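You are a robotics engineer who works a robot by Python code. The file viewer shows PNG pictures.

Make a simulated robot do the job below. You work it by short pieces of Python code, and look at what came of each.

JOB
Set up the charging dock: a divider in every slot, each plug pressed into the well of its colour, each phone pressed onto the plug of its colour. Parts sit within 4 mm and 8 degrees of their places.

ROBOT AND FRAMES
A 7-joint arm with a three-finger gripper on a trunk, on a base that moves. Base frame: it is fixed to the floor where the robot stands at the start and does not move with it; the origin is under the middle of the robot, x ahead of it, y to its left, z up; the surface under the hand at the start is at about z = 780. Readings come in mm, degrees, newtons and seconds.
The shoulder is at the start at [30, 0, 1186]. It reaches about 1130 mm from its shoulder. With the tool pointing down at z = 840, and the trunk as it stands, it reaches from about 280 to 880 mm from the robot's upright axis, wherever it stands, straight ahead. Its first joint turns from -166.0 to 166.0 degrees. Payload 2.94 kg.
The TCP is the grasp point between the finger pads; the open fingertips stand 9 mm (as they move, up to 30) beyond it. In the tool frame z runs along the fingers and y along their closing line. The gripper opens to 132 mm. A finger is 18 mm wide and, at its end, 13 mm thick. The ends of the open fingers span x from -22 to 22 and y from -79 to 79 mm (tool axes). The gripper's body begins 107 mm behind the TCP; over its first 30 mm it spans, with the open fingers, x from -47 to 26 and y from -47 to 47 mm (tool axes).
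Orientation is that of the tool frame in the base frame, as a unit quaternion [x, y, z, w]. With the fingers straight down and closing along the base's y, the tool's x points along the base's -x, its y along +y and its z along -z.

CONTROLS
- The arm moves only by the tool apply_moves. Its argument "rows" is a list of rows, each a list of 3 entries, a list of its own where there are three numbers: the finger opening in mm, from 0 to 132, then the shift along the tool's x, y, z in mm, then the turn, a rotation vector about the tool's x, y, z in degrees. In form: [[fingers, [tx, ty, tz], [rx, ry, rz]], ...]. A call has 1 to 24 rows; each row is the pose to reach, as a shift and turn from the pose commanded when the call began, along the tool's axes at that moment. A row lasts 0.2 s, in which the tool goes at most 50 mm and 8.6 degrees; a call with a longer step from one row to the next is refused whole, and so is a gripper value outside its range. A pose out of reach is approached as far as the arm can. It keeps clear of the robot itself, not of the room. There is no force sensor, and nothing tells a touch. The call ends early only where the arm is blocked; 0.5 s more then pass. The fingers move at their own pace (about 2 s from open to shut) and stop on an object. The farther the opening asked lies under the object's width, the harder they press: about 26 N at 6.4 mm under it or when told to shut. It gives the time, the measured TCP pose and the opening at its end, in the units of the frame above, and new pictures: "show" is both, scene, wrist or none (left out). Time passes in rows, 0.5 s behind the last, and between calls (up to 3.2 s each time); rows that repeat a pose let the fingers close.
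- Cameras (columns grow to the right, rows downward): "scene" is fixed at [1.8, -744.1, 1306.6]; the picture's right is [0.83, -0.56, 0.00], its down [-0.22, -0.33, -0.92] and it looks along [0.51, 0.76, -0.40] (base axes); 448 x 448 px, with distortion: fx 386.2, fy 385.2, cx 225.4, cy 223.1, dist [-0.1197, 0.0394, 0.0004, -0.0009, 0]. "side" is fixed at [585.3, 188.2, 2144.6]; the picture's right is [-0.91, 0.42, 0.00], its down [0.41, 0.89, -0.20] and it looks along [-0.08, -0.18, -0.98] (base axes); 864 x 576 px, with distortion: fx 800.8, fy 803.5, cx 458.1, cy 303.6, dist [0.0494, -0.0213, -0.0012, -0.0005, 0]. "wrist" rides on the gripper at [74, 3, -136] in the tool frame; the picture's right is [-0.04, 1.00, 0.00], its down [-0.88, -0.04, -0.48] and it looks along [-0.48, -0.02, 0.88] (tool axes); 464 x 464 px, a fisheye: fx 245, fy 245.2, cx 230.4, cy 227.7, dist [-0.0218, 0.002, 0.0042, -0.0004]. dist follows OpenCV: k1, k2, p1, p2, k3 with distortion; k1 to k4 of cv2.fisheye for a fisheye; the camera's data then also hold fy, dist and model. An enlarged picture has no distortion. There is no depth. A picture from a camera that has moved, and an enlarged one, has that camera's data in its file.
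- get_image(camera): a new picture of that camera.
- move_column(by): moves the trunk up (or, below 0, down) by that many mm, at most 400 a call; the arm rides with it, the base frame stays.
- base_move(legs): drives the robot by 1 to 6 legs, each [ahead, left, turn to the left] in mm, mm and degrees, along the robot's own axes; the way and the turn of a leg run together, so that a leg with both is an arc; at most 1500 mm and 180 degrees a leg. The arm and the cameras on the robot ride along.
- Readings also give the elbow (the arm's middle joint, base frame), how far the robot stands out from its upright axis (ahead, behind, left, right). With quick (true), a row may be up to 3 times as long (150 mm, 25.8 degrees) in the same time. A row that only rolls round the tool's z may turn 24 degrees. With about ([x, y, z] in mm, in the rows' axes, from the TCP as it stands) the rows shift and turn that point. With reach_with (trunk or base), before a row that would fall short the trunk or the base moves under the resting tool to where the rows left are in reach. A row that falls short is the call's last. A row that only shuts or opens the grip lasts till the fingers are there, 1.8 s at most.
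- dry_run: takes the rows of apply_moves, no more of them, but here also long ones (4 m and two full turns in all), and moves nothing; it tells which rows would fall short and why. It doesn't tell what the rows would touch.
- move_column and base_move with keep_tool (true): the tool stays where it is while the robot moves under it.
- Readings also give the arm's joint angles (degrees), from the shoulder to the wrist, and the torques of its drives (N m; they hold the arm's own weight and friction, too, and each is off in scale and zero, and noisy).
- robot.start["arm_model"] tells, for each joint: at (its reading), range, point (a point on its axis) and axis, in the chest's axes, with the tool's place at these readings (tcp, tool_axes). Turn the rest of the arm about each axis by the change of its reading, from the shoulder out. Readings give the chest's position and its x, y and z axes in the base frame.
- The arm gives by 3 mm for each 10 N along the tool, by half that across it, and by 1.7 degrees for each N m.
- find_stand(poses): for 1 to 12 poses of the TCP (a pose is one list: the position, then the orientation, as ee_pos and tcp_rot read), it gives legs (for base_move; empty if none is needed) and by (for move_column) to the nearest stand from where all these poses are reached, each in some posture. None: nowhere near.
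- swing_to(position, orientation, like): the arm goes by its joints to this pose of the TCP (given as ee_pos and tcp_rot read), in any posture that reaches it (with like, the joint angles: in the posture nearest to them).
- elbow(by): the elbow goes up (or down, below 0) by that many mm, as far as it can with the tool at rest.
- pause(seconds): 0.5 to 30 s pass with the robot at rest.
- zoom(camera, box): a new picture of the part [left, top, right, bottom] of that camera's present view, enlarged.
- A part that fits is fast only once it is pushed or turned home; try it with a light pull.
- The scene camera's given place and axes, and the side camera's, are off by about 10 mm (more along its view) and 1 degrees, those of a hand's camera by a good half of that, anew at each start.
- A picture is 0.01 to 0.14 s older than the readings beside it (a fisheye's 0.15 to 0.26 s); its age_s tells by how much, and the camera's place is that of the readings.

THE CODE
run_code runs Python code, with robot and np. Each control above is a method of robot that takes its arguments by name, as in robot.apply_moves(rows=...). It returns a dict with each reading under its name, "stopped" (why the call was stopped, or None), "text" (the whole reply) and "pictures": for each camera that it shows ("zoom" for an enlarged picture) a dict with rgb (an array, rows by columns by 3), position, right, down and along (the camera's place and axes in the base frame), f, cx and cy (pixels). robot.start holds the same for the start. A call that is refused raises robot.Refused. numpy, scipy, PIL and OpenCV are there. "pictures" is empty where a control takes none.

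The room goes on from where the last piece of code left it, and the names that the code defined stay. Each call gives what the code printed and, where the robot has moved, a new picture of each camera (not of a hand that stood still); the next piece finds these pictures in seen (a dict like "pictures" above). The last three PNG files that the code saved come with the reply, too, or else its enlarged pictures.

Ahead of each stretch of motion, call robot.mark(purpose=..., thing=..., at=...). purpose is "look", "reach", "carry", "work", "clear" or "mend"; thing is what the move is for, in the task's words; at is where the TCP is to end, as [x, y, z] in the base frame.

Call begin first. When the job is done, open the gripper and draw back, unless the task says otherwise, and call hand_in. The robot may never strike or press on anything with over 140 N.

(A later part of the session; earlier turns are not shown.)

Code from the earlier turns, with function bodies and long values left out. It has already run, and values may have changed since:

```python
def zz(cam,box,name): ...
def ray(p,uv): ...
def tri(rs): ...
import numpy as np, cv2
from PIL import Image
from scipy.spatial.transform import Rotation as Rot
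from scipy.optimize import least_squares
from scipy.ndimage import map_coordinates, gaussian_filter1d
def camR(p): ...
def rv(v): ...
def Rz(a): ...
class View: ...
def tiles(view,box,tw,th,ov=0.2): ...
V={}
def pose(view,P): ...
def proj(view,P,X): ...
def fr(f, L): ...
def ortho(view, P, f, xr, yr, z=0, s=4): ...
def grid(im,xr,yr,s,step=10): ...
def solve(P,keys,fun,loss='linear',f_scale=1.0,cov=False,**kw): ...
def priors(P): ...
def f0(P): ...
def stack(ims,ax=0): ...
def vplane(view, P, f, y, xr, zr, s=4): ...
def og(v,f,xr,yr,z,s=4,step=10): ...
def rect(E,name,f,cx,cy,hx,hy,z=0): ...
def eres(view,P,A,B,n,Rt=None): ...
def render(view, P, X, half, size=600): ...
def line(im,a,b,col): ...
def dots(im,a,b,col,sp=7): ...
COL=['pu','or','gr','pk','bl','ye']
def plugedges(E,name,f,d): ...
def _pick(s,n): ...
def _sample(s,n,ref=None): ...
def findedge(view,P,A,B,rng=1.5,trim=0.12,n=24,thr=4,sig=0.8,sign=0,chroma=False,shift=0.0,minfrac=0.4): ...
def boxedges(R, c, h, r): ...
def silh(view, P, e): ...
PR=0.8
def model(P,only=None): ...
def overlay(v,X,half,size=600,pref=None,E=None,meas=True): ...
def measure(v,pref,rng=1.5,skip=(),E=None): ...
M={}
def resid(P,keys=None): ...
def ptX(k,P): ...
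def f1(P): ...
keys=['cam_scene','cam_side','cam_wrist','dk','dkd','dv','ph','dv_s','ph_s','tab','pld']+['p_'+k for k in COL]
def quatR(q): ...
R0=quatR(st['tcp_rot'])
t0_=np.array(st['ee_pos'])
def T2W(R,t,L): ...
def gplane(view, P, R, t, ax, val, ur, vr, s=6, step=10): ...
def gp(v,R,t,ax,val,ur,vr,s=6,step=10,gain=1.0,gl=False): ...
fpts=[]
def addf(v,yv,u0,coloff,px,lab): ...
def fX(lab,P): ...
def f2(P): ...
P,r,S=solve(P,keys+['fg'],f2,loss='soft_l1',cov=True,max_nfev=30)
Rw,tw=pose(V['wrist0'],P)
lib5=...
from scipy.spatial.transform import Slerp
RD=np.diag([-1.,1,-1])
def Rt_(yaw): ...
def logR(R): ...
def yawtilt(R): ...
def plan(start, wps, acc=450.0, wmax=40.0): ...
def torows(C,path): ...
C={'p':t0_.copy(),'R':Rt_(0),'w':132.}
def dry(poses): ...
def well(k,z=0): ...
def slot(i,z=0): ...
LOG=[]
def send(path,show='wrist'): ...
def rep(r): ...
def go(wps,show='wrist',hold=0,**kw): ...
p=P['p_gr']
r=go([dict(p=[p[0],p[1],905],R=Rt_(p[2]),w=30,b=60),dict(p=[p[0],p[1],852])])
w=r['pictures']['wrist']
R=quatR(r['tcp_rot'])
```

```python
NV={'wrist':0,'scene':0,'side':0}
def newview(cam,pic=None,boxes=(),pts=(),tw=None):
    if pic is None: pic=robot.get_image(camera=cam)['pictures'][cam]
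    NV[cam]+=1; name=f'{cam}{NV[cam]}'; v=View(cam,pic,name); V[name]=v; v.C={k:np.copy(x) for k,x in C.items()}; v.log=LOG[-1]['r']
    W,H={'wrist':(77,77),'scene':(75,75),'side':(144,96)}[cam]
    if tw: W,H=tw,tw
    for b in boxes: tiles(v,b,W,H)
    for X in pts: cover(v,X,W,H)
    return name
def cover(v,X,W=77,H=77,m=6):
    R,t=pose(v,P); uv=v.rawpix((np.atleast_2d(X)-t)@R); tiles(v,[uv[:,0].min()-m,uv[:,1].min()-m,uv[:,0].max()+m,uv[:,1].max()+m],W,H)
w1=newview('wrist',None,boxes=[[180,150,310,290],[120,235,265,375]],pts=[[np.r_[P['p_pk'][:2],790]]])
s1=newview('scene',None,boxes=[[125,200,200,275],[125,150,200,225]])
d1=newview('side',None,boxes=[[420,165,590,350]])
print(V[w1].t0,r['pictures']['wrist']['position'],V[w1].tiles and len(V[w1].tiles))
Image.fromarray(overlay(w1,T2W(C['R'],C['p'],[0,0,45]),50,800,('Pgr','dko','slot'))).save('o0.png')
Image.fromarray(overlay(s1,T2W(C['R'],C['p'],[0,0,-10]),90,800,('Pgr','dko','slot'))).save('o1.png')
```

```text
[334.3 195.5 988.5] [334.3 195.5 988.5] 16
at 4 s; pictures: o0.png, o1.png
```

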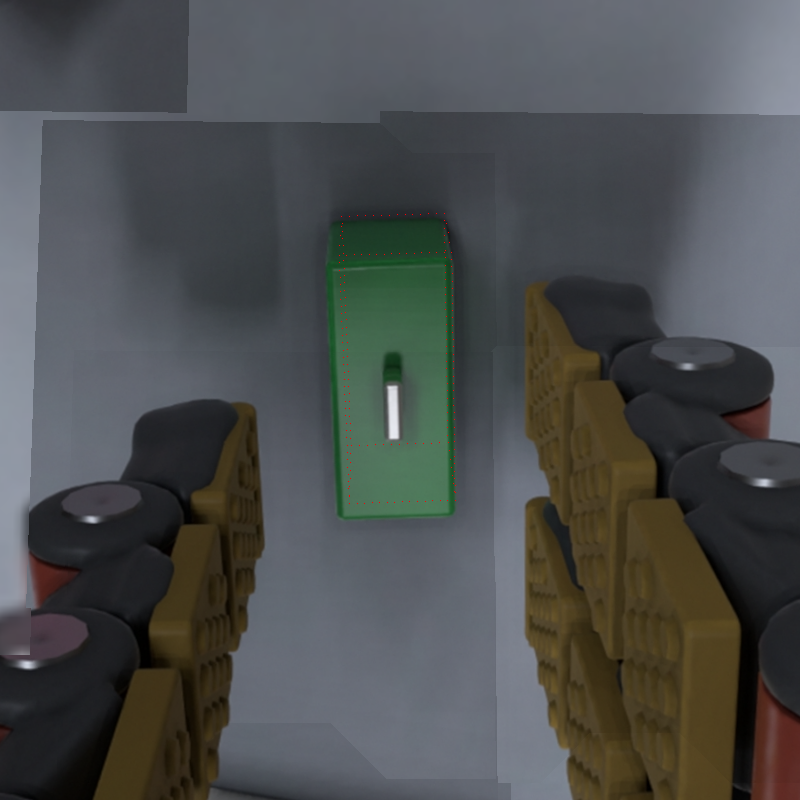

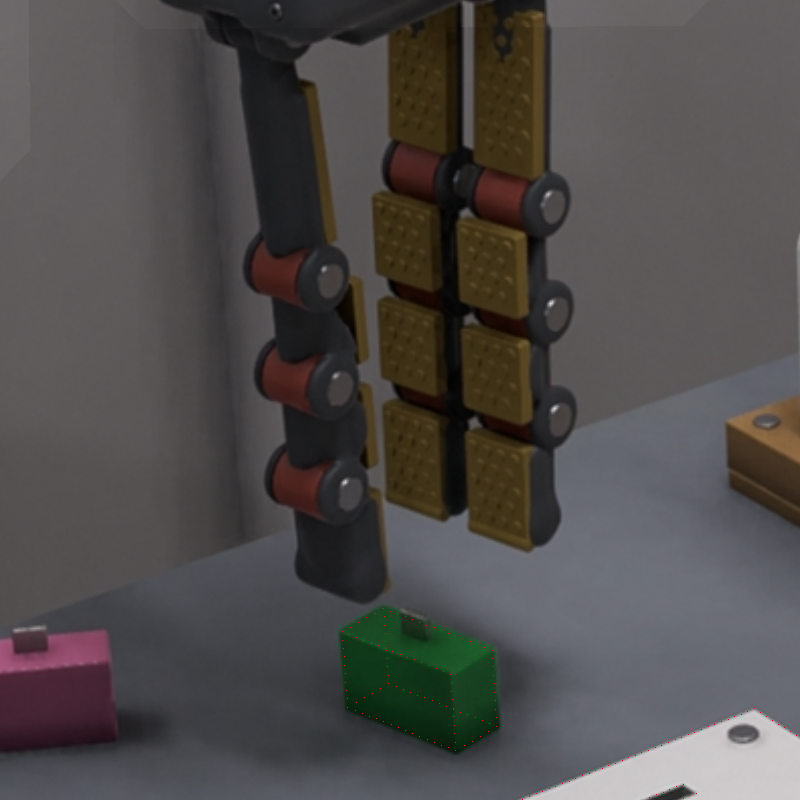

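```python
P['v_wrist0']=np.zeros(6); P['v_'+w1]=np.zeros(6)
def vprior(P,v): return P['v_'+v]/[0.7,0.7,0.7,0.12,0.12,0.12]
def fitview(v,pref,skip=(),rngs=(2.5,1.2,0.6),verbose=True):
    global P
    if 'v_'+v not in P: P['v_'+v]=np.zeros(6)
    for rng in rngs:
        measure(v,pref,rng,skip); ks=[k for k in M if k[0]==v and k[1].startswith(pref)]
        def f(Q):
            e,s=resid(Q,ks); return np.r_[(e/s[:,None]).ravel(),vprior(Q,v)/3]
        P,r,S=solve(P,['v_'+v],f,loss='cauchy',f_scale=1.5,cov=True,max_nfev=40)
    e,s=resid(P,ks)
    for k,ee,ss in zip(ks,e,s):
        if abs(ee).max()>max(4*ss,0.25): M.pop(k)
    if verbose: print(v,'edges',len(ks),'kept',sum(k in M for k in ks),'med',np.median(abs(e)).round(3),'off',P['v_'+v],'sd',S['v_'+v])
fitview(w1,('dko','slot','well','patch','Pgr','Ppk'))
print(measure(d1,('dko','slot','well','patch'),0.8))
def f3(P): return np.r_[f2(P),vprior(P,'wrist0'),vprior(P,w1)]
# the first finger points belong to the hand at wrist0: tie them to that view's offset
def hand0(P):
    d=P['v_wrist0']; Q=rv(d[3:]); w=V['wrist0']; return Q@R0,w.t0+d[:3]+Q@(t0_-w.t0)
def f2(P):
    Rh,th=hand0(P)
    rr=[(proj(V[v],P,T2W(Rh,th+Rh@P['h0'],fX(lab,P)))-n)*(160/0.25 if v[0]=='w' else 930/0.35) for v,n,lab in fpts]
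    return np.r_[f1(P),np.concatenate(rr),(P['fg']-[9,-23,-49,66,66.5,9])/[0.3,2,2,0.5,0.7,0.3],P['h0']/1.0]
P['h0']=np.zeros(3)
allk=keys+['fg','h0','v_wrist0','v_'+w1]
P,r_,S=solve(P,allk,f3,loss='soft_l1',cov=True,max_nfev=30)
for k in allk: print(k,P[k],S[k])
def handfromcam(v):
    Rw,tw=pose(V[v],P); return Rw@HE[0].T, tw-Rw@HE[0].T@HE[1]
Rh,th=hand0(P); th=th+Rh@P['h0']; Rw,tw=pose(V['wrist0'],P); HE=(Rh.T@Rw,Rh.T@(tw-th)); print(HE[1])
Rh,th=handfromcam(w1); print(th,yawtilt(Rh),C['p'])
ims=[gp(w1,Rh,th,2,30,(-30,30),(-35,35),10,gain=1.5,gl=True),gp(s1,Rh,th,1,15.5,(-35,35),(-60,40),7,gain=1.6,gl=True)]
Image.fromarray(stack(ims,1)).save('o0.png')
```

```text
wrist1 edges 49 kept 49 med 0.047 off [ 0.47  1.76  0.54  0.04  0.05 -0.05] sd [0.18 0.07 0.1  0.02 0.05 0.01]
80
cam_scene [ -4.82  -4.21 -25.79   0.36  -0.55  -0.43] [2.26 1.24 0.97 0.03 0.11 0.05]
cam_side [-0.52  5.06  0.4   0.13  0.   -0.06] [1.66 1.37 1.26 0.05 0.06 0.11]
cam_wrist [-2.55  2.42  5.59 -0.28  0.08 -0.12] [0.72 0.92 1.06 0.1  0.1  0.06]
dk [369.16 -98.55 803.16   8.35] [1.02 0.87 1.21 0.12]
dkd [ 62.03 145.04  42.    30.48   2.45  18.45   8.45 -49.99   8.05  13.06   0.13] [0.03 0.05 0.01 0.02 0.01 0.01 0.01 0.02 0.01 0.01 0.03]
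dv [545.19  79.04 797.64   8.35] [0.9  0.89 1.26 0.13]
ph [ 588.75 -217.8   808.28    8.4 ] [1.17 0.93 1.27 0.14]
dv_s [ 42.94 117.01] [0.14 0.15]
ph_s [ 42.96 116.94] [0.18 0.17]
tab [779.24] [1.22]
pld [17.86  7.87 21.7 ] [0.02 0.02 0.12]
p_pu [ 718.24 -181.58   71.41] [1.12 1.03 0.3 ]
p_or [ 717.04 -308.65  -20.58] [1.29 1.03 0.3 ]
p_gr [360.56 126.78 -67.51] [0.87 0.87 0.2 ]
p_pk [280.65 166.97 -20.04] [0.88 0.91 0.21]
p_bl [628.22 135.18  82.12] [0.88 0.94 0.33]
p_ye [694.7   34.67  10.35] [0.92 1.   0.26]
fg [  8.98 -22.09 -48.62  66.63  68.26   9.04] [0.29 0.42 0.41 0.2  0.25 0.1 ]
h0 [ 1.13 -0.17  0.09] [0.9  0.71 0.99]
v_wrist0 [-0.02 -0.38 -0.31 -0.01 -0.09  0.03] [0.64 0.76 0.56 0.08 0.1  0.09]
v_wrist1 [ 0.04  0.3   0.25 -0.04  0.03 -0.02] [0.63 0.73 0.56 0.09 0.08 0.09]
[  69.67   -0.6  -131.58]
[360.71 125.99 853.55] [-67.29  -0.19  -0.1 ] [361.48 127.4  852.  ]
at 4 s; pictures: o0.png
```

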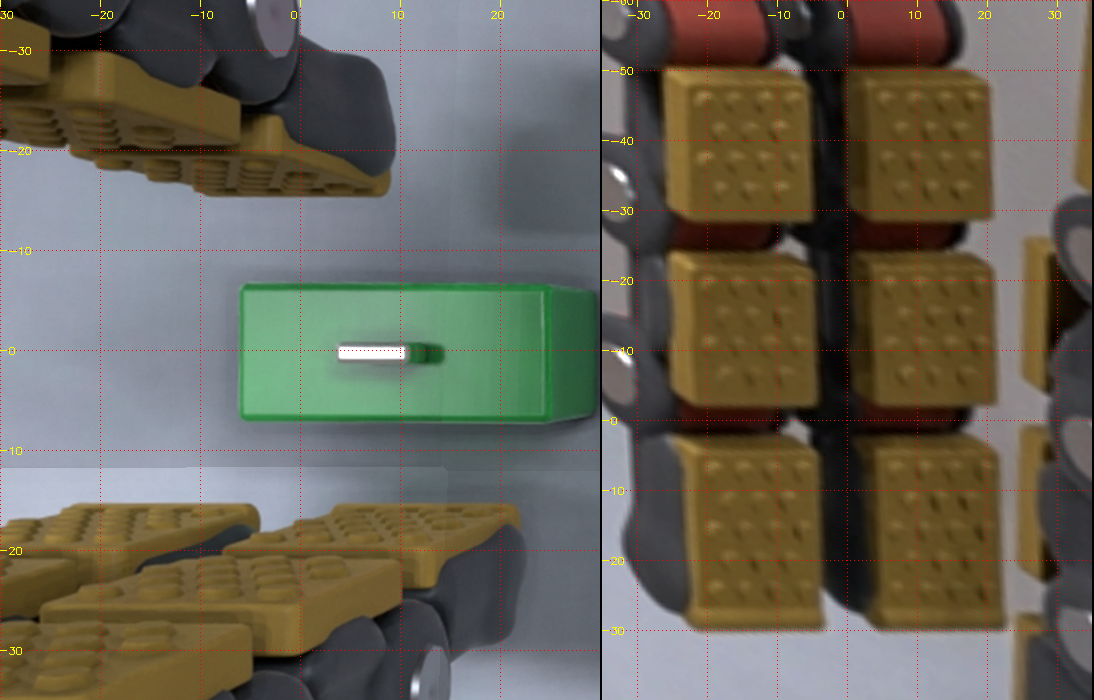

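```python
Rd=Rz(P['dk'][3]); td=P['dk'][:3]
RF=Rd@np.diag([1,-1,-1.])  # local z downward
ims=[gp('wrist0',RF,td,1,105+8.4,(-25,25),(-5,25),12,5,gain=1.5,gl=True),gp('scene0',RF,td,1,105-8.4,(-25,25),(-5,25),12,5,gain=1.8,gl=True)]
ims2=[gp(d1,RF,td,1,105+8.4,(-25,25),(-5,25),12,5,gain=1.5,gl=True),gp(w1,RF,td,1,-105+8.4,(-25,25),(-5,25),12,5,gain=1.5,gl=True)]
Image.fromarray(stack([stack(ims,1),stack(ims2,1)])).save('o0.png')
p=P['p_gr']; Rp=Rz(p[2])@np.diag([1,-1,-1.]); tp=np.r_[p[:2],P['tab']]
p=P['p_pk']; Rp2=Rz(p[2])@np.diag([1,-1,-1.]); tp2=np.r_[p[:2],P['tab']]
Image.fromarray(stack([gp('scene0',Rp2,tp2,1,1.2,(-25,25),(-35,5),12,2,gain=1.5,gl=False),gp(w1,Rp,tp,2,-28,(-12,12),(-10,10),24,2,gain=1.0,gl=True)],1)).save('o1.png')
```

```text
at 4 s; pictures: o0.png, o1.png
```

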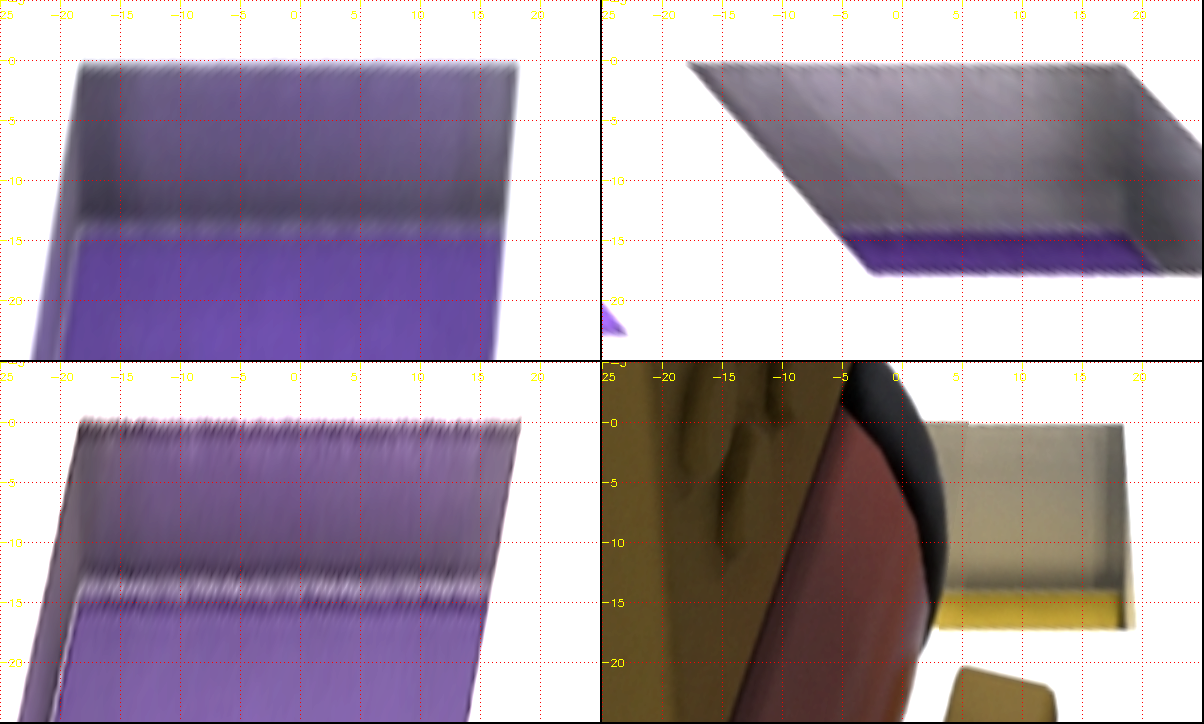

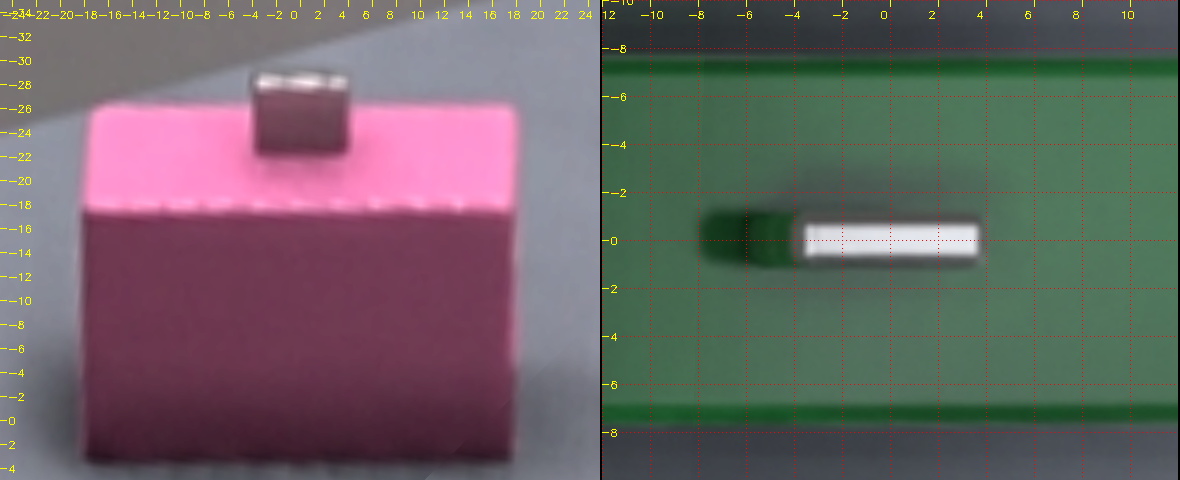

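```python
P['pld']=np.array([17.87,7.87,21.75])
OFF={'p':th-C['p'],'R':Rh@C['R'].T}
def aim(p,R): return dict(p=np.asarray(p,float)-OFF['p'],R=OFF['R'].T@R)
def grip(w,show='wrist'):
    r=send([(C['p'].copy(),C['R'].copy(),w)],show); rep(r); return r
p=P['p_gr']; TZ=P['tab'][0]
a=aim([p[0],p[1],TZ+15.5+28.4],Rt_(p[2]))
path=plan((C['p'],C['R'],C['w']),[dict(**a,w=24,v=80)],acc=300)
r=send(path,None); rep(r)
r=grip(8)
w2=newview('wrist',None,boxes=[[195,160,272,237],[120,235,265,375]],pts=[[np.r_[P['p_pk'][:2],790]]])
s2=newview('scene',None,boxes=[[125,200,200,275]])
Image.fromarray(stack([overlay(w2,T2W(C['R'],C['p'],[0,0,30]),35,600,('Pgr',)),overlay(s2,T2W(C['R'],C['p'],[0,0,15]),50,600,('Pgr',))],1)).save('o0.png')
```

```text
t 5.0 pos [361.1, 127.6, 823.8] d [-0.22 -0.59  2.21] ypr [-67.83  -0.25  -0.03] cmd [-67.67   0.19   0.1 ] w 24.4 q [-20.9, 11.8, 43.9, 116.5, 0.2, 7.8, 88.5] tq [0.05, -17.06, -23.58, -4.27, -0.03, -0.1, 0.06] chest [4.8, 2.6, 1183.9]
t 6.0 pos [361.4, 127.6, 823.3] d [ 0.08 -0.59  1.71] ypr [-67.83   0.13   0.22] cmd [-67.67   0.19   0.1 ] w 15.9 q [-20.7, 11.7, 44.1, 116.6, 2.2, 7.3, 86.3] tq [-0.01, -16.61, -24.48, -4.74, 0.0, -0.01, 0.13] chest [4.7, 2.5, 1183.9]
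at 6 s; pictures: scene, wrist, side, o0.png
```

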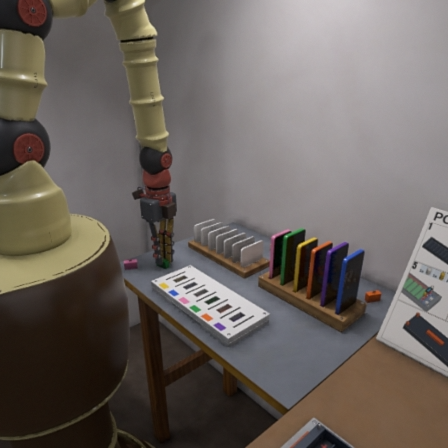

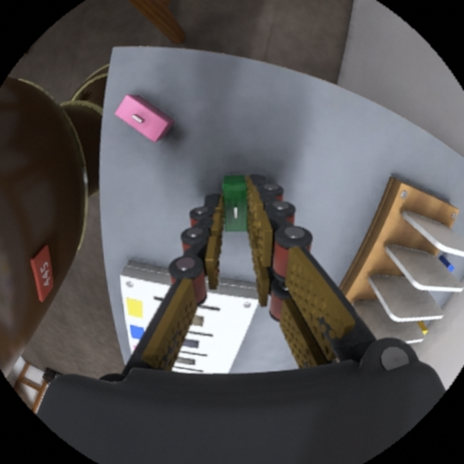

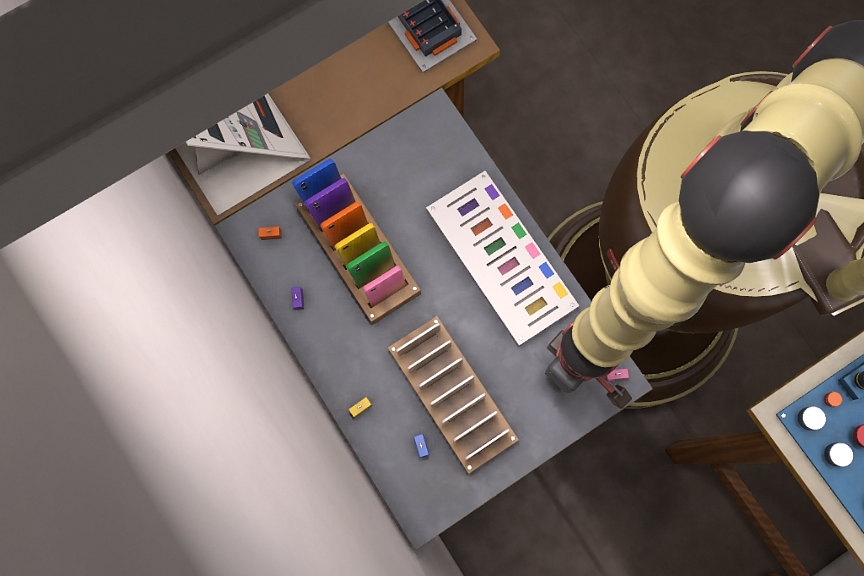

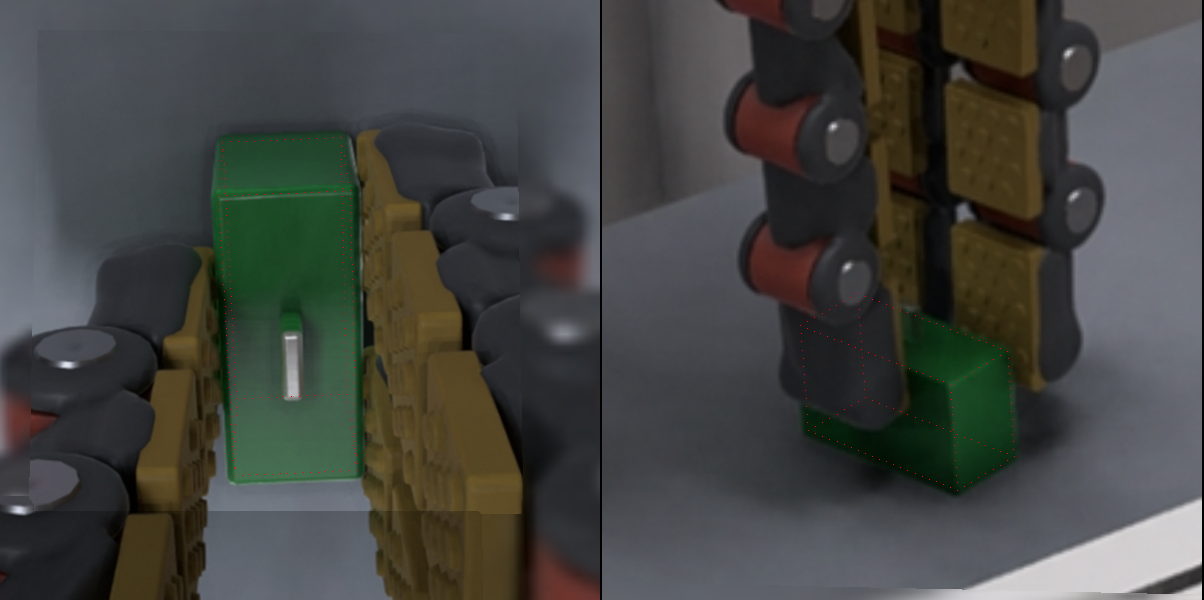

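```python
def fitbody(edges,R,t,views,sd=(1,1,1,1,1,1),rngs=(1.5,0.8,0.5),skip={},verbose=True,extra=None):
    # edges: name -> (A,B,n1,n2,r,kind) in the body frame; returns the fitted pose and the measurements
    x=np.zeros(6); R0_,t0b=R.copy(),np.array(t,float)
    def ps(x): return R0_@rv(x[3:]),t0b+R0_@x[:3]
    for rng in rngs:
        R,t=ps(x); ms=[]
        for v in views:
            Rc,tc=pose(V[v],P)
            for k,(A,B,n1,n2,rr,kind) in edges.items():
                if k.startswith(tuple(skip.get(v,()))) : continue
                e=(R@A+t,R@B+t,R@n1,R@n2); s=silh(V[v],P,e)
                if not s: continue
                kw=dict(chroma=True,sign=-s,thr=2.5) if kind=='c' else dict(thr=2.0) if kind=='g' else dict(thr=2.0,sign=-s)
                m=findedge(V[v],P,e[0],e[1],rng,shift=s*rr,n=32,trim=0.06,minfrac=0.25,**kw)
                if m: m.update(r=s*rr,v=v,k=k,A=A,B=B,Rt=(Rc,tc)); ms.append(m)
        def f(x):
            R,t=ps(x); return np.r_[np.concatenate([(eres(None,None,R@m['A']+t,R@m['B']+t,m['n'],m['Rt'])-m['r'])/np.hypot(0.3*m['px'],0.1) for m in ms]),x/np.array(sd)]
        r=least_squares(f,x,loss='cauchy',f_scale=1.5); x=r.x
    R,t=ps(x); S=np.sqrt(np.diag(np.linalg.pinv(r.jac.T@r.jac)))
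    if verbose:
        print('body dx',x,'sd',S)
        print('  ',' '.join(f"{m['v'][0]}{m['v'][-2:]}:{m['k']}:{(eres(None,None,R@m['A']+t,R@m['B']+t,m['n'],m['Rt'])-m['r']).mean()*np.sign(m['r'] or 1):.2f}" for m in ms))
    return R,t,ms
def bodyshow(edges,R,t,ms,views,half,size=500,X=None,gain=1.0):
    ims=[]
    for v in views:
        im,pw,pn,inv=render(V[v],P,t if X is None else X,half,size); im=np.clip(im*gain,0,255).astype(np.uint8)
        for k,e in edges.items(): dots(im,pw(R@e[0]+t),pw(R@e[1]+t),(255,0,0))
        for m in ms:
            if m['v']==v: q=pn(m['n']); line(im,q[0],q[1],(0,255,255))
        ims.append(im)
    return stack(ims,1)
# plug frame: origin at the middle of its underside, z up
PE={k:e+(PR,'c') for k,e in boxedges(np.eye(3),np.array([0,0,10.9]),[17.87,7.87,10.9],PR).items()}
fitview(w2,('dko','slot','well','patch','Ppk'))
Rh,th=handfromcam(w2); print(th,yawtilt(Rh),th-C['p'])
p=P['p_gr']
Rb,tb,ms=fitbody(PE,Rz(p[2]),[p[0],p[1],TZ],[w2,s2],sd=(1,1,0.5,1,1,1),skip={s2:('x-+','x++','y-+')})
IH=(Rh.T@Rb,Rh.T@(tb-th)); print('in hand',IH[1],logR(IH[0]@RD))
Image.fromarray(stack([bodyshow(PE,Rb,tb,ms,[w2,s2],32,500,tb+[0,0,14]),gp(s2,Rh,th,1,8,(-35,35),(0,50),10,gain=1.6,gl=True)],1)).save('o0.png')
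```

```text
wrist2 edges 33 kept 33 med 0.037 off [-0.4  -0.07 -0.84 -0.1   0.01  0.02] sd [0.15 0.1  0.14 0.03 0.05 0.02]
[360.2  126.49 822.64] [-67.74   0.15   0.21] [-1.13 -1.69  1.05]
body dx [-0.1  -0.37  0.13  0.29  0.07  0.01] sd [0.1  0.11 0.1  0.35 0.41 0.17]
   wt2:x-+:-0.00 wt2:x++:0.07 wt2:y--:0.01 wt2:y++:0.01 wt2:z--:0.02 wt2:z-+:0.11 se2:x--:0.01 se2:y+-:-0.01 se2:z++:0.01
in hand [ 0.07 -0.04 43.27] [-0.14 -0.14 -0.25]
at 6 s; pictures: o0.png
```

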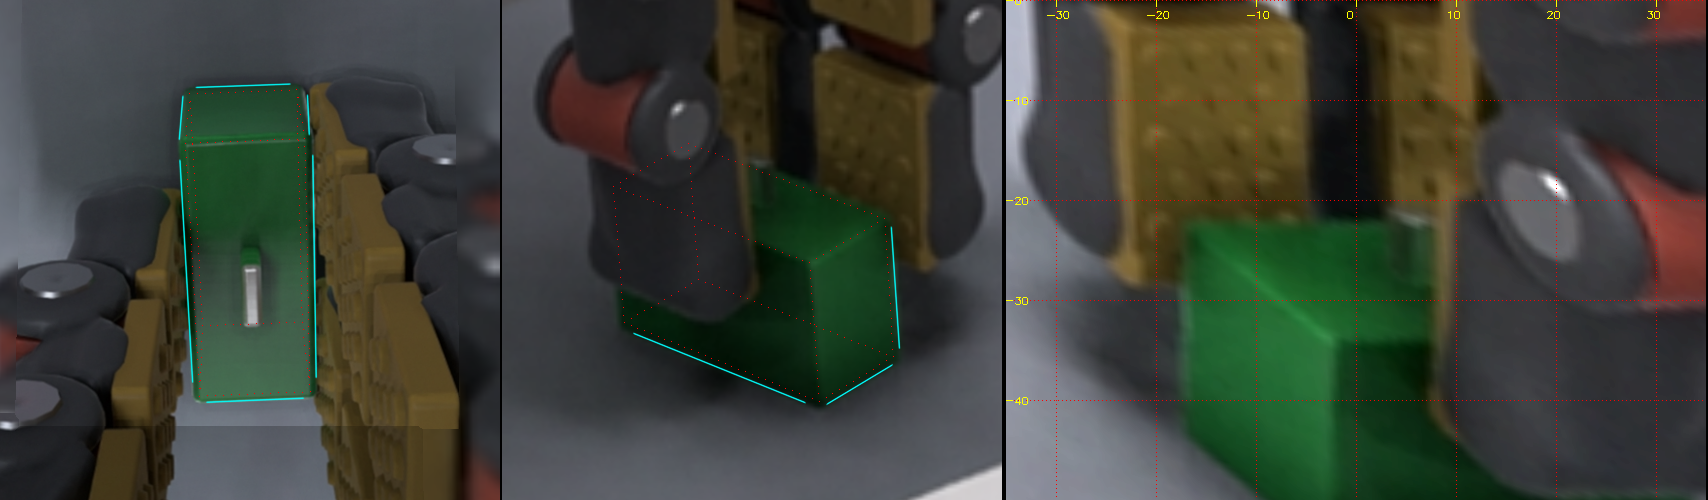

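```python
def setoff(v):
    Rh,th=handfromcam(v); OFF['p']=th-C['p']; OFF['R']=Rh@C['R'].T; return Rh,th
def handfor(Rb,tb):
    Rh=Rb@IH[0].T; return np.asarray(tb,float)-Rh@IH[1],Rh
Rh,th=setoff(w2)
Rd=Rz(P['dk'][3])
a=aim(*handfor(Rd,well('gr',3.5)))
robot.mark(purpose='carry',thing='green plug',at=[float(x) for x in a['p']-[0,0,17]])
r=go([dict(p=C['p']+[0,0,62],b=35),dict(p=a['p']+[0,0,36],R=a['R'],b=25),dict(**a,v=90)])
def dockview(boxes=None):
    return newview('wrist',None,boxes=boxes or [[195,160,272,237],[60,110,400,187]])
w3=dockview()
s3=newview('scene',None,pts=[[well('gr',10)]])
Image.fromarray(stack([overlay(w3,well('gr',5),45,700,('dko','slot','well','patch')),overlay(s3,well('gr',15),50,700,('dko','slot','well','patch'))],1)).save('o0.png')
```

```text
16 rows t 9.9 pos [372.4, -120.7, 850.7] d [-1.09 -3.24  1.82] ypr [ 8.26 -0.1   0.24] cmd [ 8.18 -0.24  0.07] w 15.9 q [19.3, 9.1, 41.6, 117.4, -0.6, 11.7, -27.1] tq [-0.09, -16.46, -24.88, -5.97, 0.03, 0.07, 0.09] chest [4.2, -0.1, 1184.6]
at 10 s; pictures: scene, wrist, side, o0.png
```

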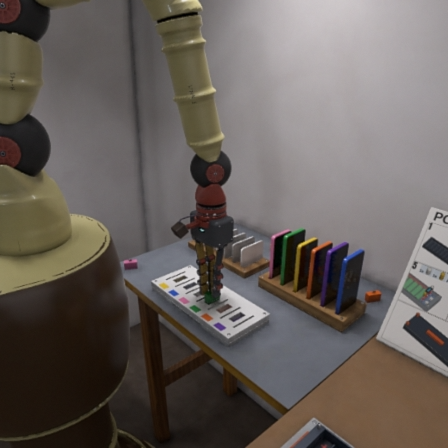

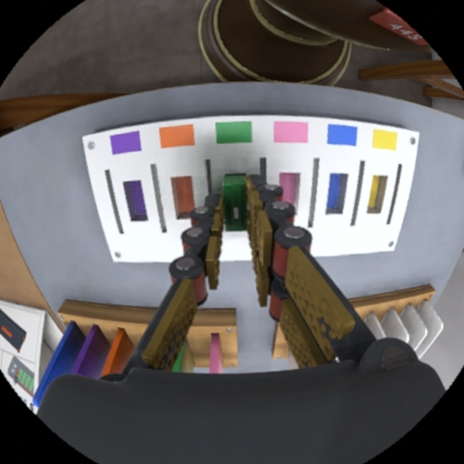

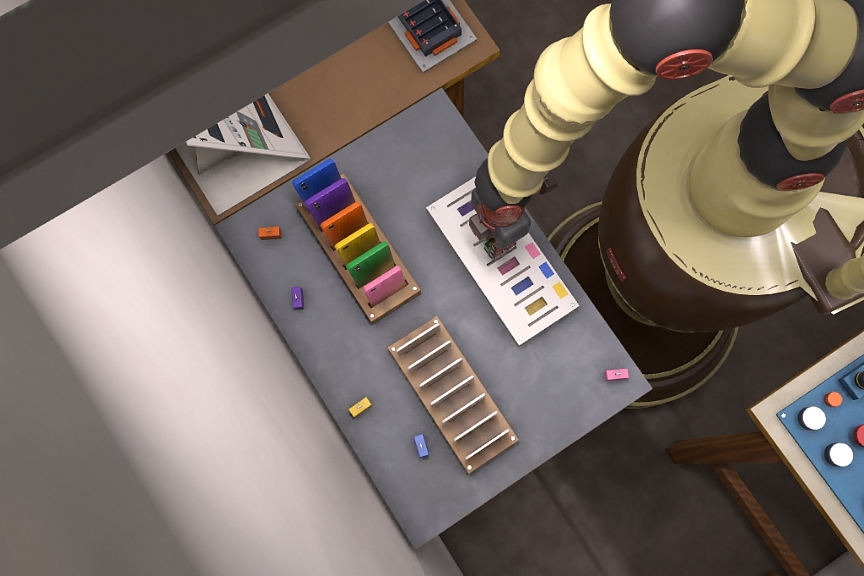

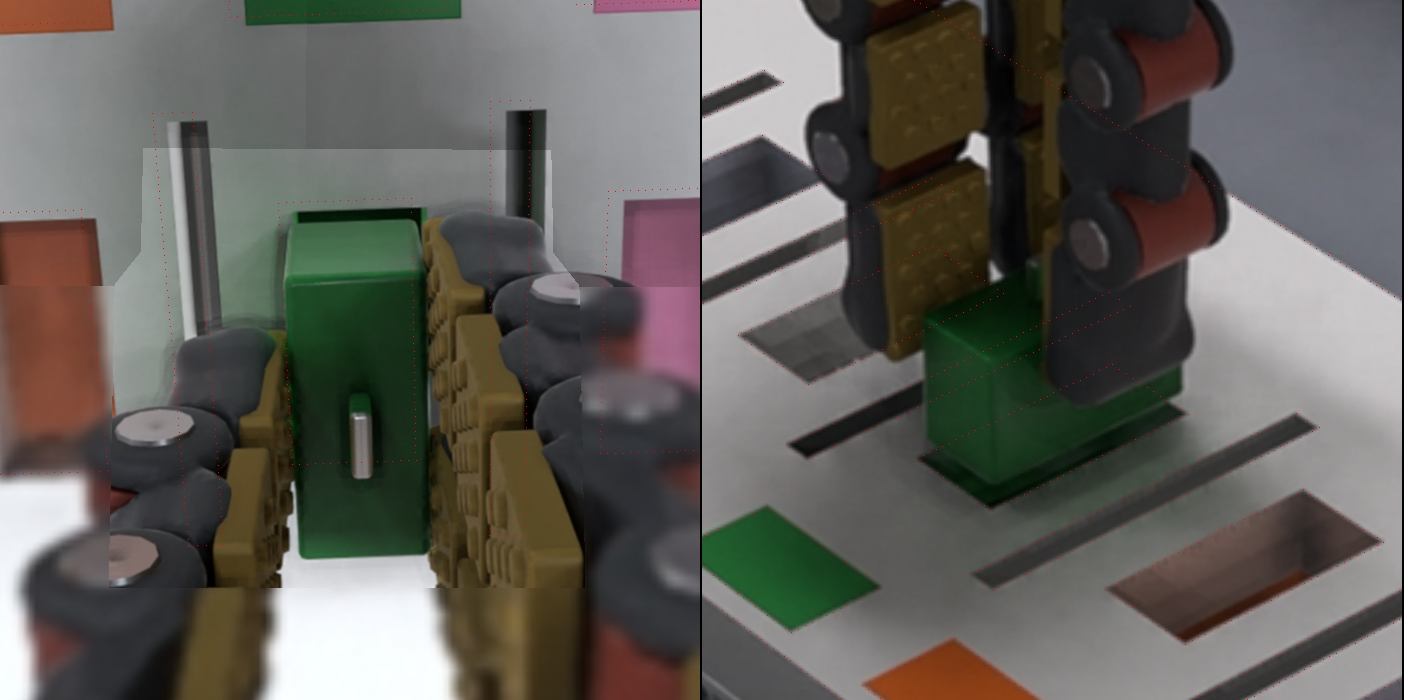

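```python
DK=('dko','slot','well','patch')
def fitdock(v,skip=()):
    fitview(v,('patch','dko'),rngs=(4.5,2),verbose=False)
    fitview(v,DK,skip=skip,rngs=(0.9,0.5))
def indock(R,t,ref): return Rz(P['dk'][3]).T@(t-ref),logR(Rz(P['dk'][3]).T@R)
fitdock(w3,skip=('well2',))
Rh,th=setoff(w3); print('hand',th,yawtilt(Rh),'off',OFF['p'],logR(OFF['R']))
Rb,tb=Rh@IH[0],th+Rh@IH[1]; print('predicted',*indock(Rb,tb,well('gr')))
Rb,tb,ms=fitbody(PE,Rb,tb,[w3,s3],sd=(0.5,0.3,0.5,0.5,0.7,0.4),rngs=(0.7,0.5),skip={s3:('x-+','x++','y++')})
print('measured',*indock(Rb,tb,well('gr')))
Image.fromarray(stack([bodyshow(PE,Rb,tb,ms,[w3,s3],32,500,tb+[0,0,14]),overlay(w3,well('gr',5),150,500,DK)],1)).save('o0.png')
```

```text
wrist3 edges 64 kept 62 med 0.044 off [-1.27 -1.77 -0.74 -0.05 -0.16 -0.04] sd [0.23 0.08 0.05 0.02 0.07 0.01]
hand [ 371.85 -120.13  850.63] [ 8.36 -0.1  -0.01] off [-1.64 -2.67  1.75] [ 0.14 -0.06  0.19]
predicted [-0.53 -0.86  4.2 ] [ 0.04 -0.15  0.26]
body dx [ 0.06 -0.04 -0.1   0.07  0.47 -0.09] sd [0.12 0.1  0.21 0.29 0.56 0.17]
   wt3:x-+:-0.02 wt3:x++:-0.03 wt3:y--:0.03 wt3:y++:-0.03 wt3:z--:-0.03 wt3:z-+:0.11 se3:y--:-0.11 se3:z-+:-0.07
measured [-0.47 -0.9   4.1 ] [0.11 0.32 0.16]
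at 10 s; pictures: o0.png
```

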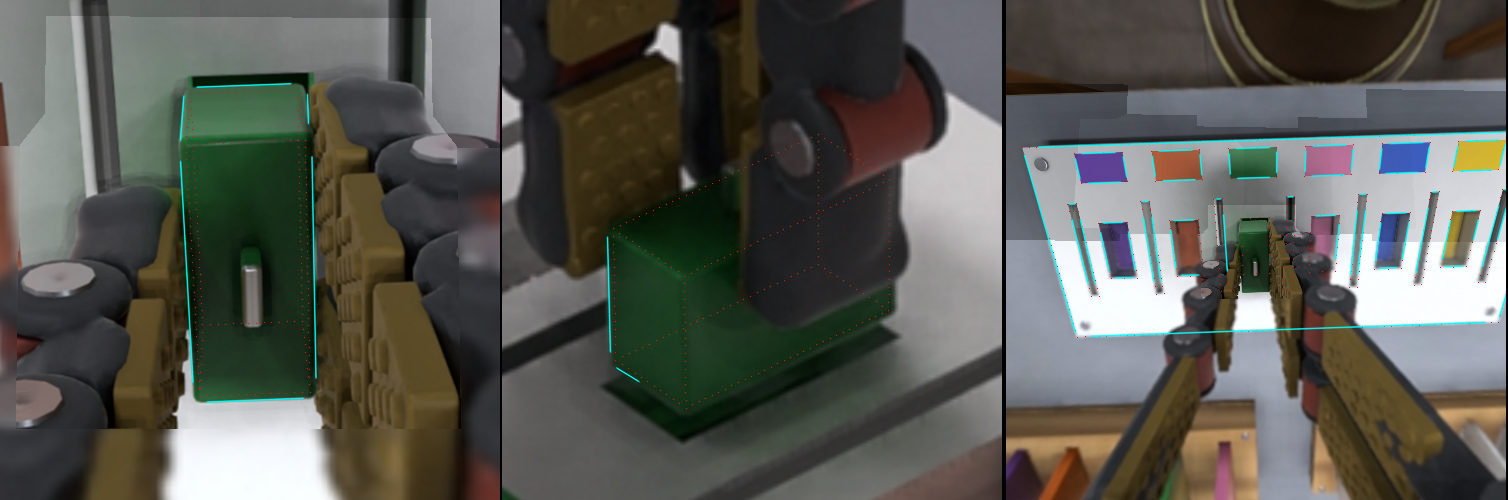

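```python
def at(ref,z): return aim(*handfor(Rd,np.asarray(ref)+[0,0,z]))
def rows_at(ref,zs,w=None): return [(at(ref,z)['p'],at(ref,z)['R'],C['w'] if w is None else w) for z in zs]
r=send(rows_at(well('gr'),[3,1.8,0.6,-1,-3,-4]),None); rep(r)
def quickdock(ref=None):
    return newview('wrist',None,boxes=[[195,160,272,237],[130,100,340,177]])
def check(ref,skip=(),edges=PE,show=True):
    global Rb,tb
    v=quickdock(); fitdock(v,skip=skip); Rh,th=handfromcam(v)
    print('hand-cmd',th-C['p'],logR(Rh@C['R'].T),' change of offset',Rd.T@(th-C['p']-OFF['p']))
    Rb,tb=Rh@IH[0],th+Rh@IH[1]; print('predicted',*indock(Rb,tb,ref))
    if show: Image.fromarray(stack([bodyshow(edges,Rb,tb,[],[v],32,600,tb+[0,0,14])],1)).save('o0.png')
    return v
w4=check(well('gr'),('well2',))
```

```text
t 11.4 pos [373.4, -118.3, 843.3] d [-0.6  -1.81  2.62] ypr [ 7.91 -0.09  0.35] cmd [ 7.92 -0.27  0.22] w 15.9 q [18.9, 10.0, 42.2, 116.9, -1.6, 10.9, -25.3] tq [-0.57, -16.36, -23.06, -4.49, 0.08, -0.02, 0.1] chest [4.1, 0.1, 1185.3]
wrist4 edges 62 kept 61 med 0.094 off [-1.24 -2.38  1.94  0.06 -0.26  0.08] sd [0.39 0.16 0.1  0.05 0.13 0.02]
hand-cmd [-2.04 -2.34  4.26] [ 0.33 -0.22  0.07]  change of offset [-0.35  0.38  2.51]
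predicted [-0.21  0.51 -1.49] [ 0.17 -0.18 -0.12]
at 11 s; pictures: scene, wrist, side, o0.png
```

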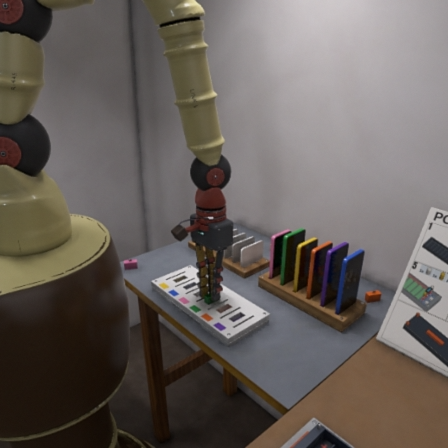

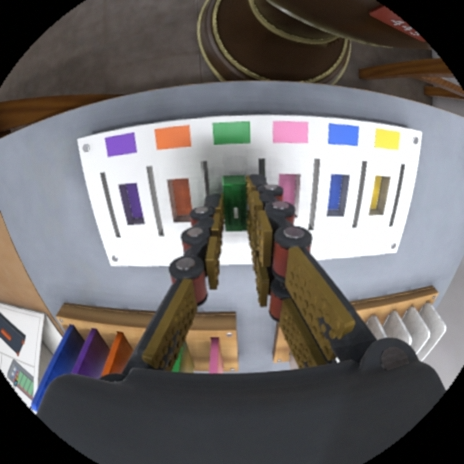

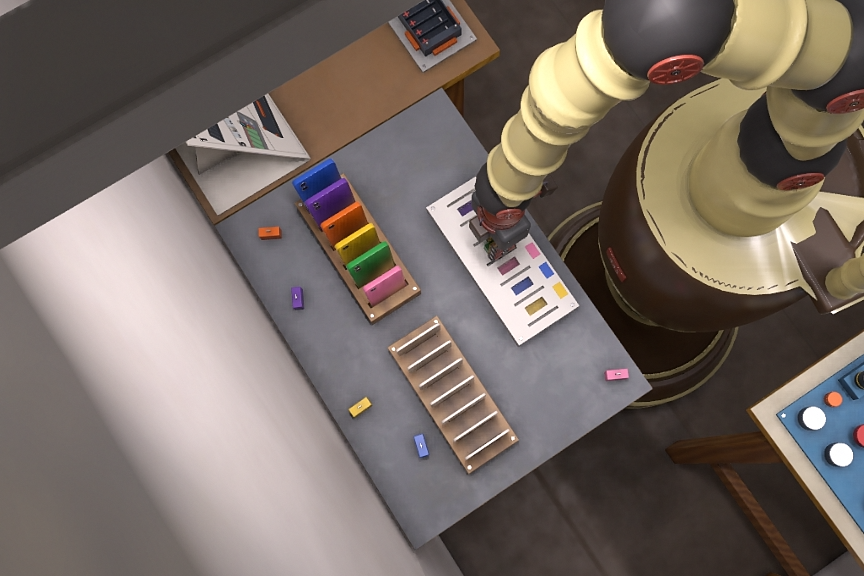

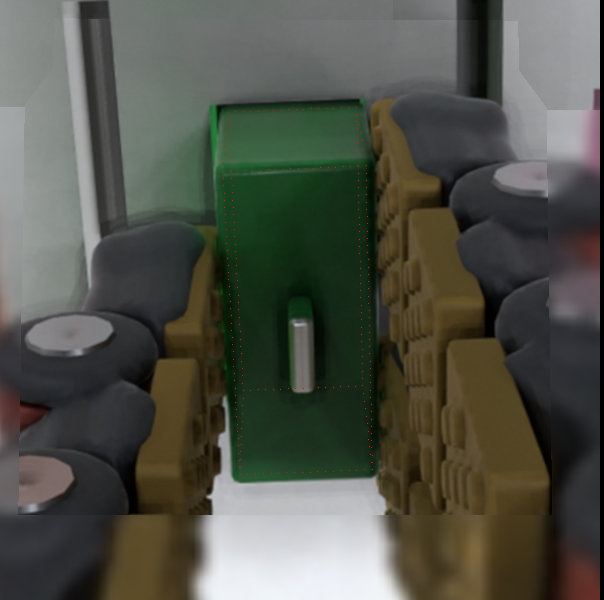

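```python
w5=dockview(); s5=newview('scene',None,pts=[[well('gr',10)]])
print(V[w5].t0,V[w4].t0,V[w5].raw['age_s'])
fitdock(w5,skip=('well2',)); Rh,th=handfromcam(w5); print('hand-cmd',th-C['p'],logR(Rh@C['R'].T),' change of offset',Rd.T@(th-C['p']-OFF['p']))
Rb,tb=Rh@IH[0],th+Rh@IH[1]; print('predicted',*indock(Rb,tb,well('gr')))
Rb,tb,ms=fitbody(PE,Rb,tb,[w5,s5],sd=(1,0.5,1.5,2,2,0.5),rngs=(1.0,0.6,0.4),skip={s5:('x-+','x++','y++','x--','y--'),w5:('y+-',)})
print('measured',*indock(Rb,tb,well('gr'))); print('in hand',Rh.T@(tb-th),logR(Rh.T@Rb@RD))
Image.fromarray(stack([bodyshow(PE,Rb,tb,ms,[w5,s5],28,700,tb+[0,0,12],gain=1.4)],1)).save('o0.png')
```

```text
[ 299.2 -124.7  978.3] [ 299.2 -124.7  978.3] 0.191
wrist5 edges 65 kept 63 med 0.051 off [-0.79 -1.6   1.97 -0.17 -0.12  0.03] sd [0.26 0.08 0.05 0.02 0.08 0.01]
hand-cmd [-1.92 -2.16  4.07] [ 0.1  -0.07  0.02]  change of offset [-0.2   0.55  2.32]
predicted [-0.2   0.51 -1.68] [-0.05 -0.01 -0.16]
body dx [ 0.12 -0.1  -0.28 -0.02  0.51  0.15] sd [0.17 0.28 0.31 0.77 0.81 0.24]
   wt5:x-+:-0.01 wt5:x++:0.18 wt5:y--:0.03 wt5:y++:0.01 wt5:z--:0.32 wt5:z-+:0.10 se4:z-+:-0.10
measured [-0.08  0.41 -1.95] [-0.07  0.5  -0.02]
in hand [-0.05 -0.14 43.55] [-0.12  0.37 -0.4 ]
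at 11 s; pictures: o0.png
```

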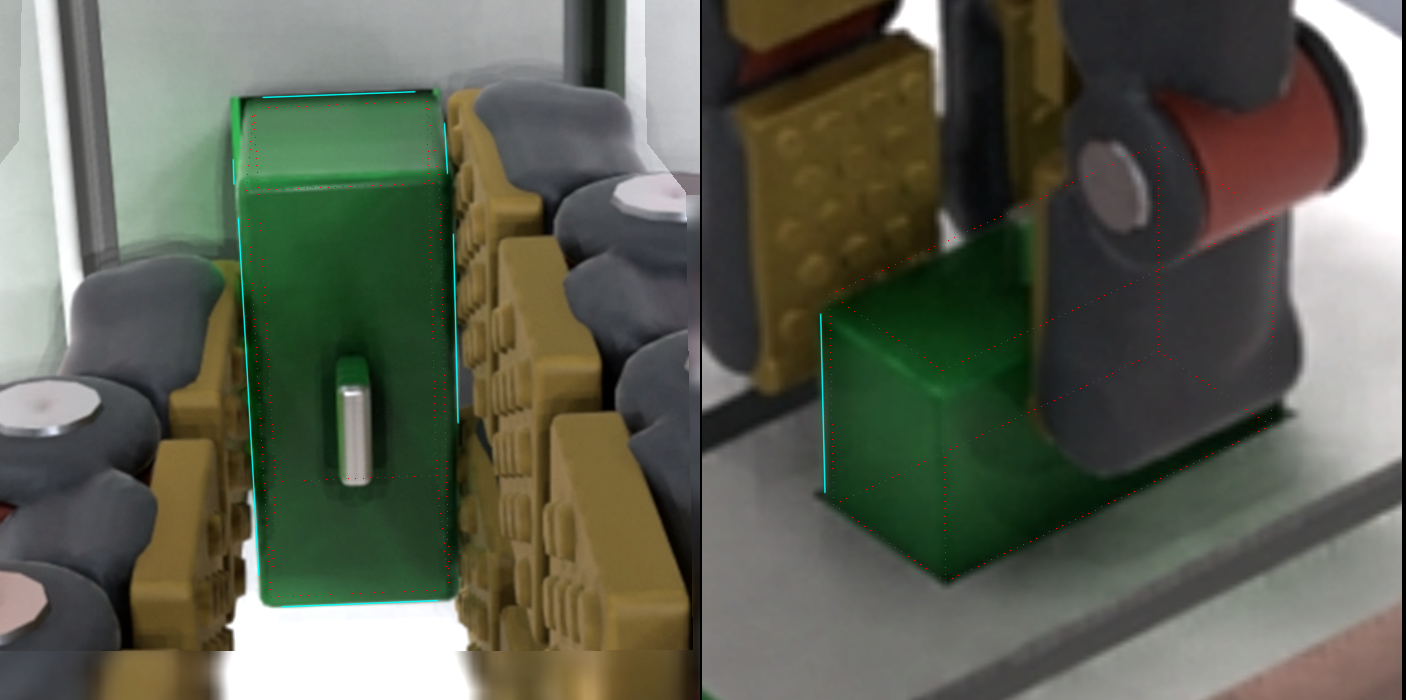

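```python
OFF['p']=OFF['p']+Rd@[-0.15,0.45,0]
robot.mark(purpose='work',thing='green plug',at=[float(x) for x in at(well('gr'),-14)['p']])
r=send(rows_at(well('gr'),[-6,-9,-12,-15,-17.5,-19.5,-20,-20]),None); rep(r)
w6=check(well('gr'),('well2',))
```

```text
t 13.1 pos [373.2, -117.7, 831.6] d [-1.01 -0.79  6.92] ypr [7.91 0.02 0.23] cmd [ 7.92 -0.27  0.22] w 15.9 q [19.1, 11.5, 42.9, 115.7, -1.0, 9.9, -26.0] tq [-1.35, -12.48, -18.04, -4.52, 0.12, -0.67, 0.17] chest [2.6, 0.2, 1185.0]
wrist6 edges 60 kept 58 med 0.135 off [-0.72 -2.23 -1.11  0.14 -0.26 -0.05] sd [0.35 0.15 0.1  0.05 0.12 0.02]
hand-cmd [-2.08 -2.27  8.2 ] [ 0.4  -0.19  0.01]  change of offset [-0.23  0.01  6.45]
predicted [ -0.1    0.19 -13.55] [ 0.24 -0.17 -0.18]
at 13 s; pictures: scene, wrist, side, o0.png
```

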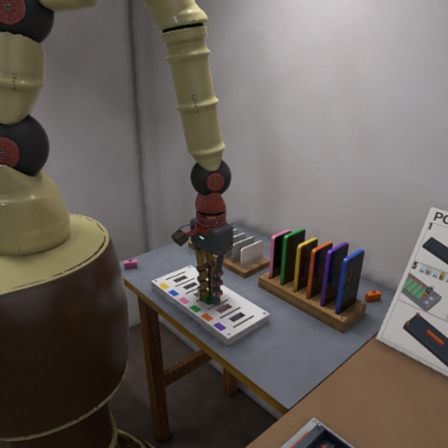

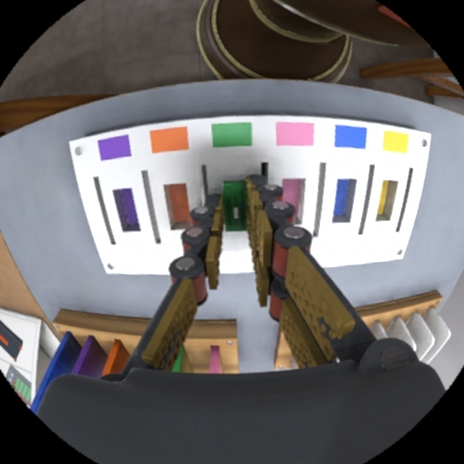

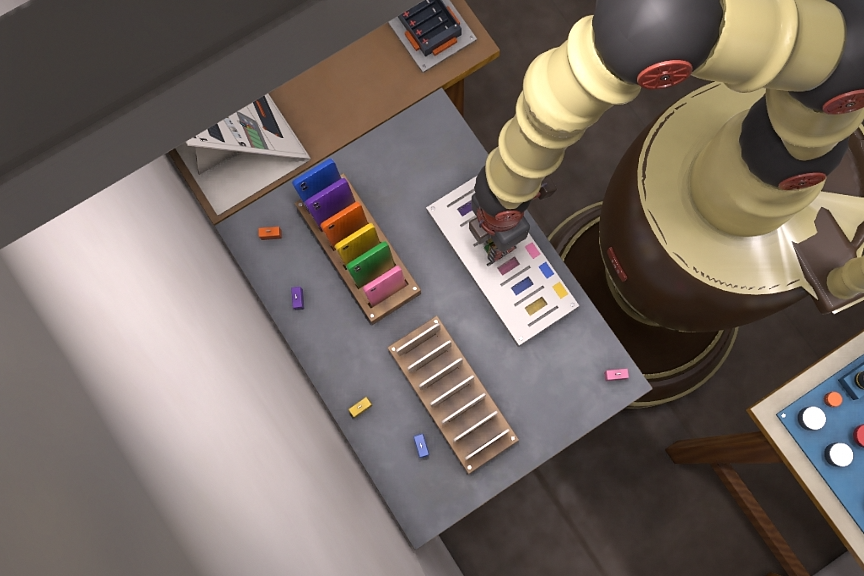

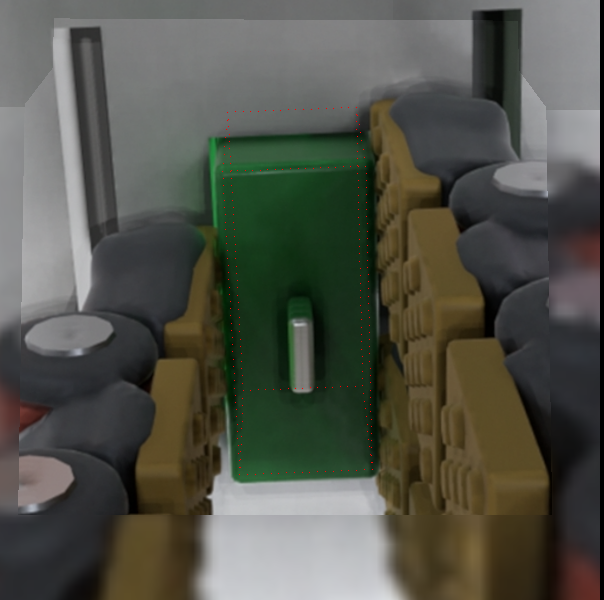

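```python
# pixel convention check: raw picture against tiles
v=V[w5]; best=[]
uu=np.stack(np.meshgrid(np.linspace(-0.45,0.45,300),np.linspace(-0.45,-0.2,80)),-1)
A=v.sample(uu).astype(float); uv=v.rawpix(np.c_[uu.reshape(-1,2),np.ones(uu.size//2)])
for dx in(-0.75,-0.5,-0.25,0,0.25,0.5):
    row=[]
    for dy in(-0.75,-0.5,-0.25,0,0.25,0.5):
        B=np.stack([map_coordinates(v.raw['rgb'][...,c].astype(float),[uv[:,1]+dy,uv[:,0]+dx],order=1) for c in range(3)],1).reshape(A.shape)
        a=A-A.mean(2,keepdims=True); b=B-B.mean(2,keepdims=True); row.append(1000*(1-(a*b).sum()/np.sqrt((a*a).sum()*(b*b).sum())))
    print(dx,np.array(row))
r=send(rows_at(well('gr'),[-16,-12,-10,-10]),None); rep(r)
w7=dockview(); fitdock(w7,skip=('well2',)); Rh,th=handfromcam(w7); print('change of offset',Rd.T@(th-C['p']-OFF['p']))
Rb,tb=Rh@IH[0],th+Rh@IH[1]; print('predicted',*indock(Rb,tb,well('gr')))
Image.fromarray(stack([bodyshow(PE,Rb,tb,[],[w7],32,600,tb+[0,0,14])],1)).save('o0.png')
```

```text
-0.75 [23.8  22.38 22.36 23.74 26.41 30.22]
-0.5 [23.13 21.73 21.75 23.16 25.86 29.68]
-0.25 [23.82 22.46 22.51 23.96 26.67 30.5 ]
0 [25.9  24.58 24.66 26.13 28.86 32.69]
0.25 [29.31 28.03 28.15 29.64 32.39 36.21]
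0.5 [34.   32.77 32.94 34.46 37.21 41.03]
t 14.0 pos [373.2, -117.7, 831.6] d [-1.01 -0.79 -3.08] ypr [7.91 0.02 0.23] cmd [ 7.92 -0.27  0.22] w 15.9 q [19.1, 11.1, 43.0, 116.2, -1.0, 9.7, -25.9] tq [-0.31, -19.65, -26.51, -4.62, 0.08, 0.46, 0.07] chest [5.3, -1.6, 1185.3]
wrist7 edges 62 kept 60 med 0.056 off [-0.66 -2.   -1.17  0.05 -0.26 -0.08] sd [0.25 0.1  0.05 0.03 0.09 0.01]
change of offset [-0.2   0.03 -3.56]
predicted [ -0.1    0.14 -13.56] [ 0.15 -0.13 -0.23]
at 14 s; pictures: scene, wrist, side, o0.png
```

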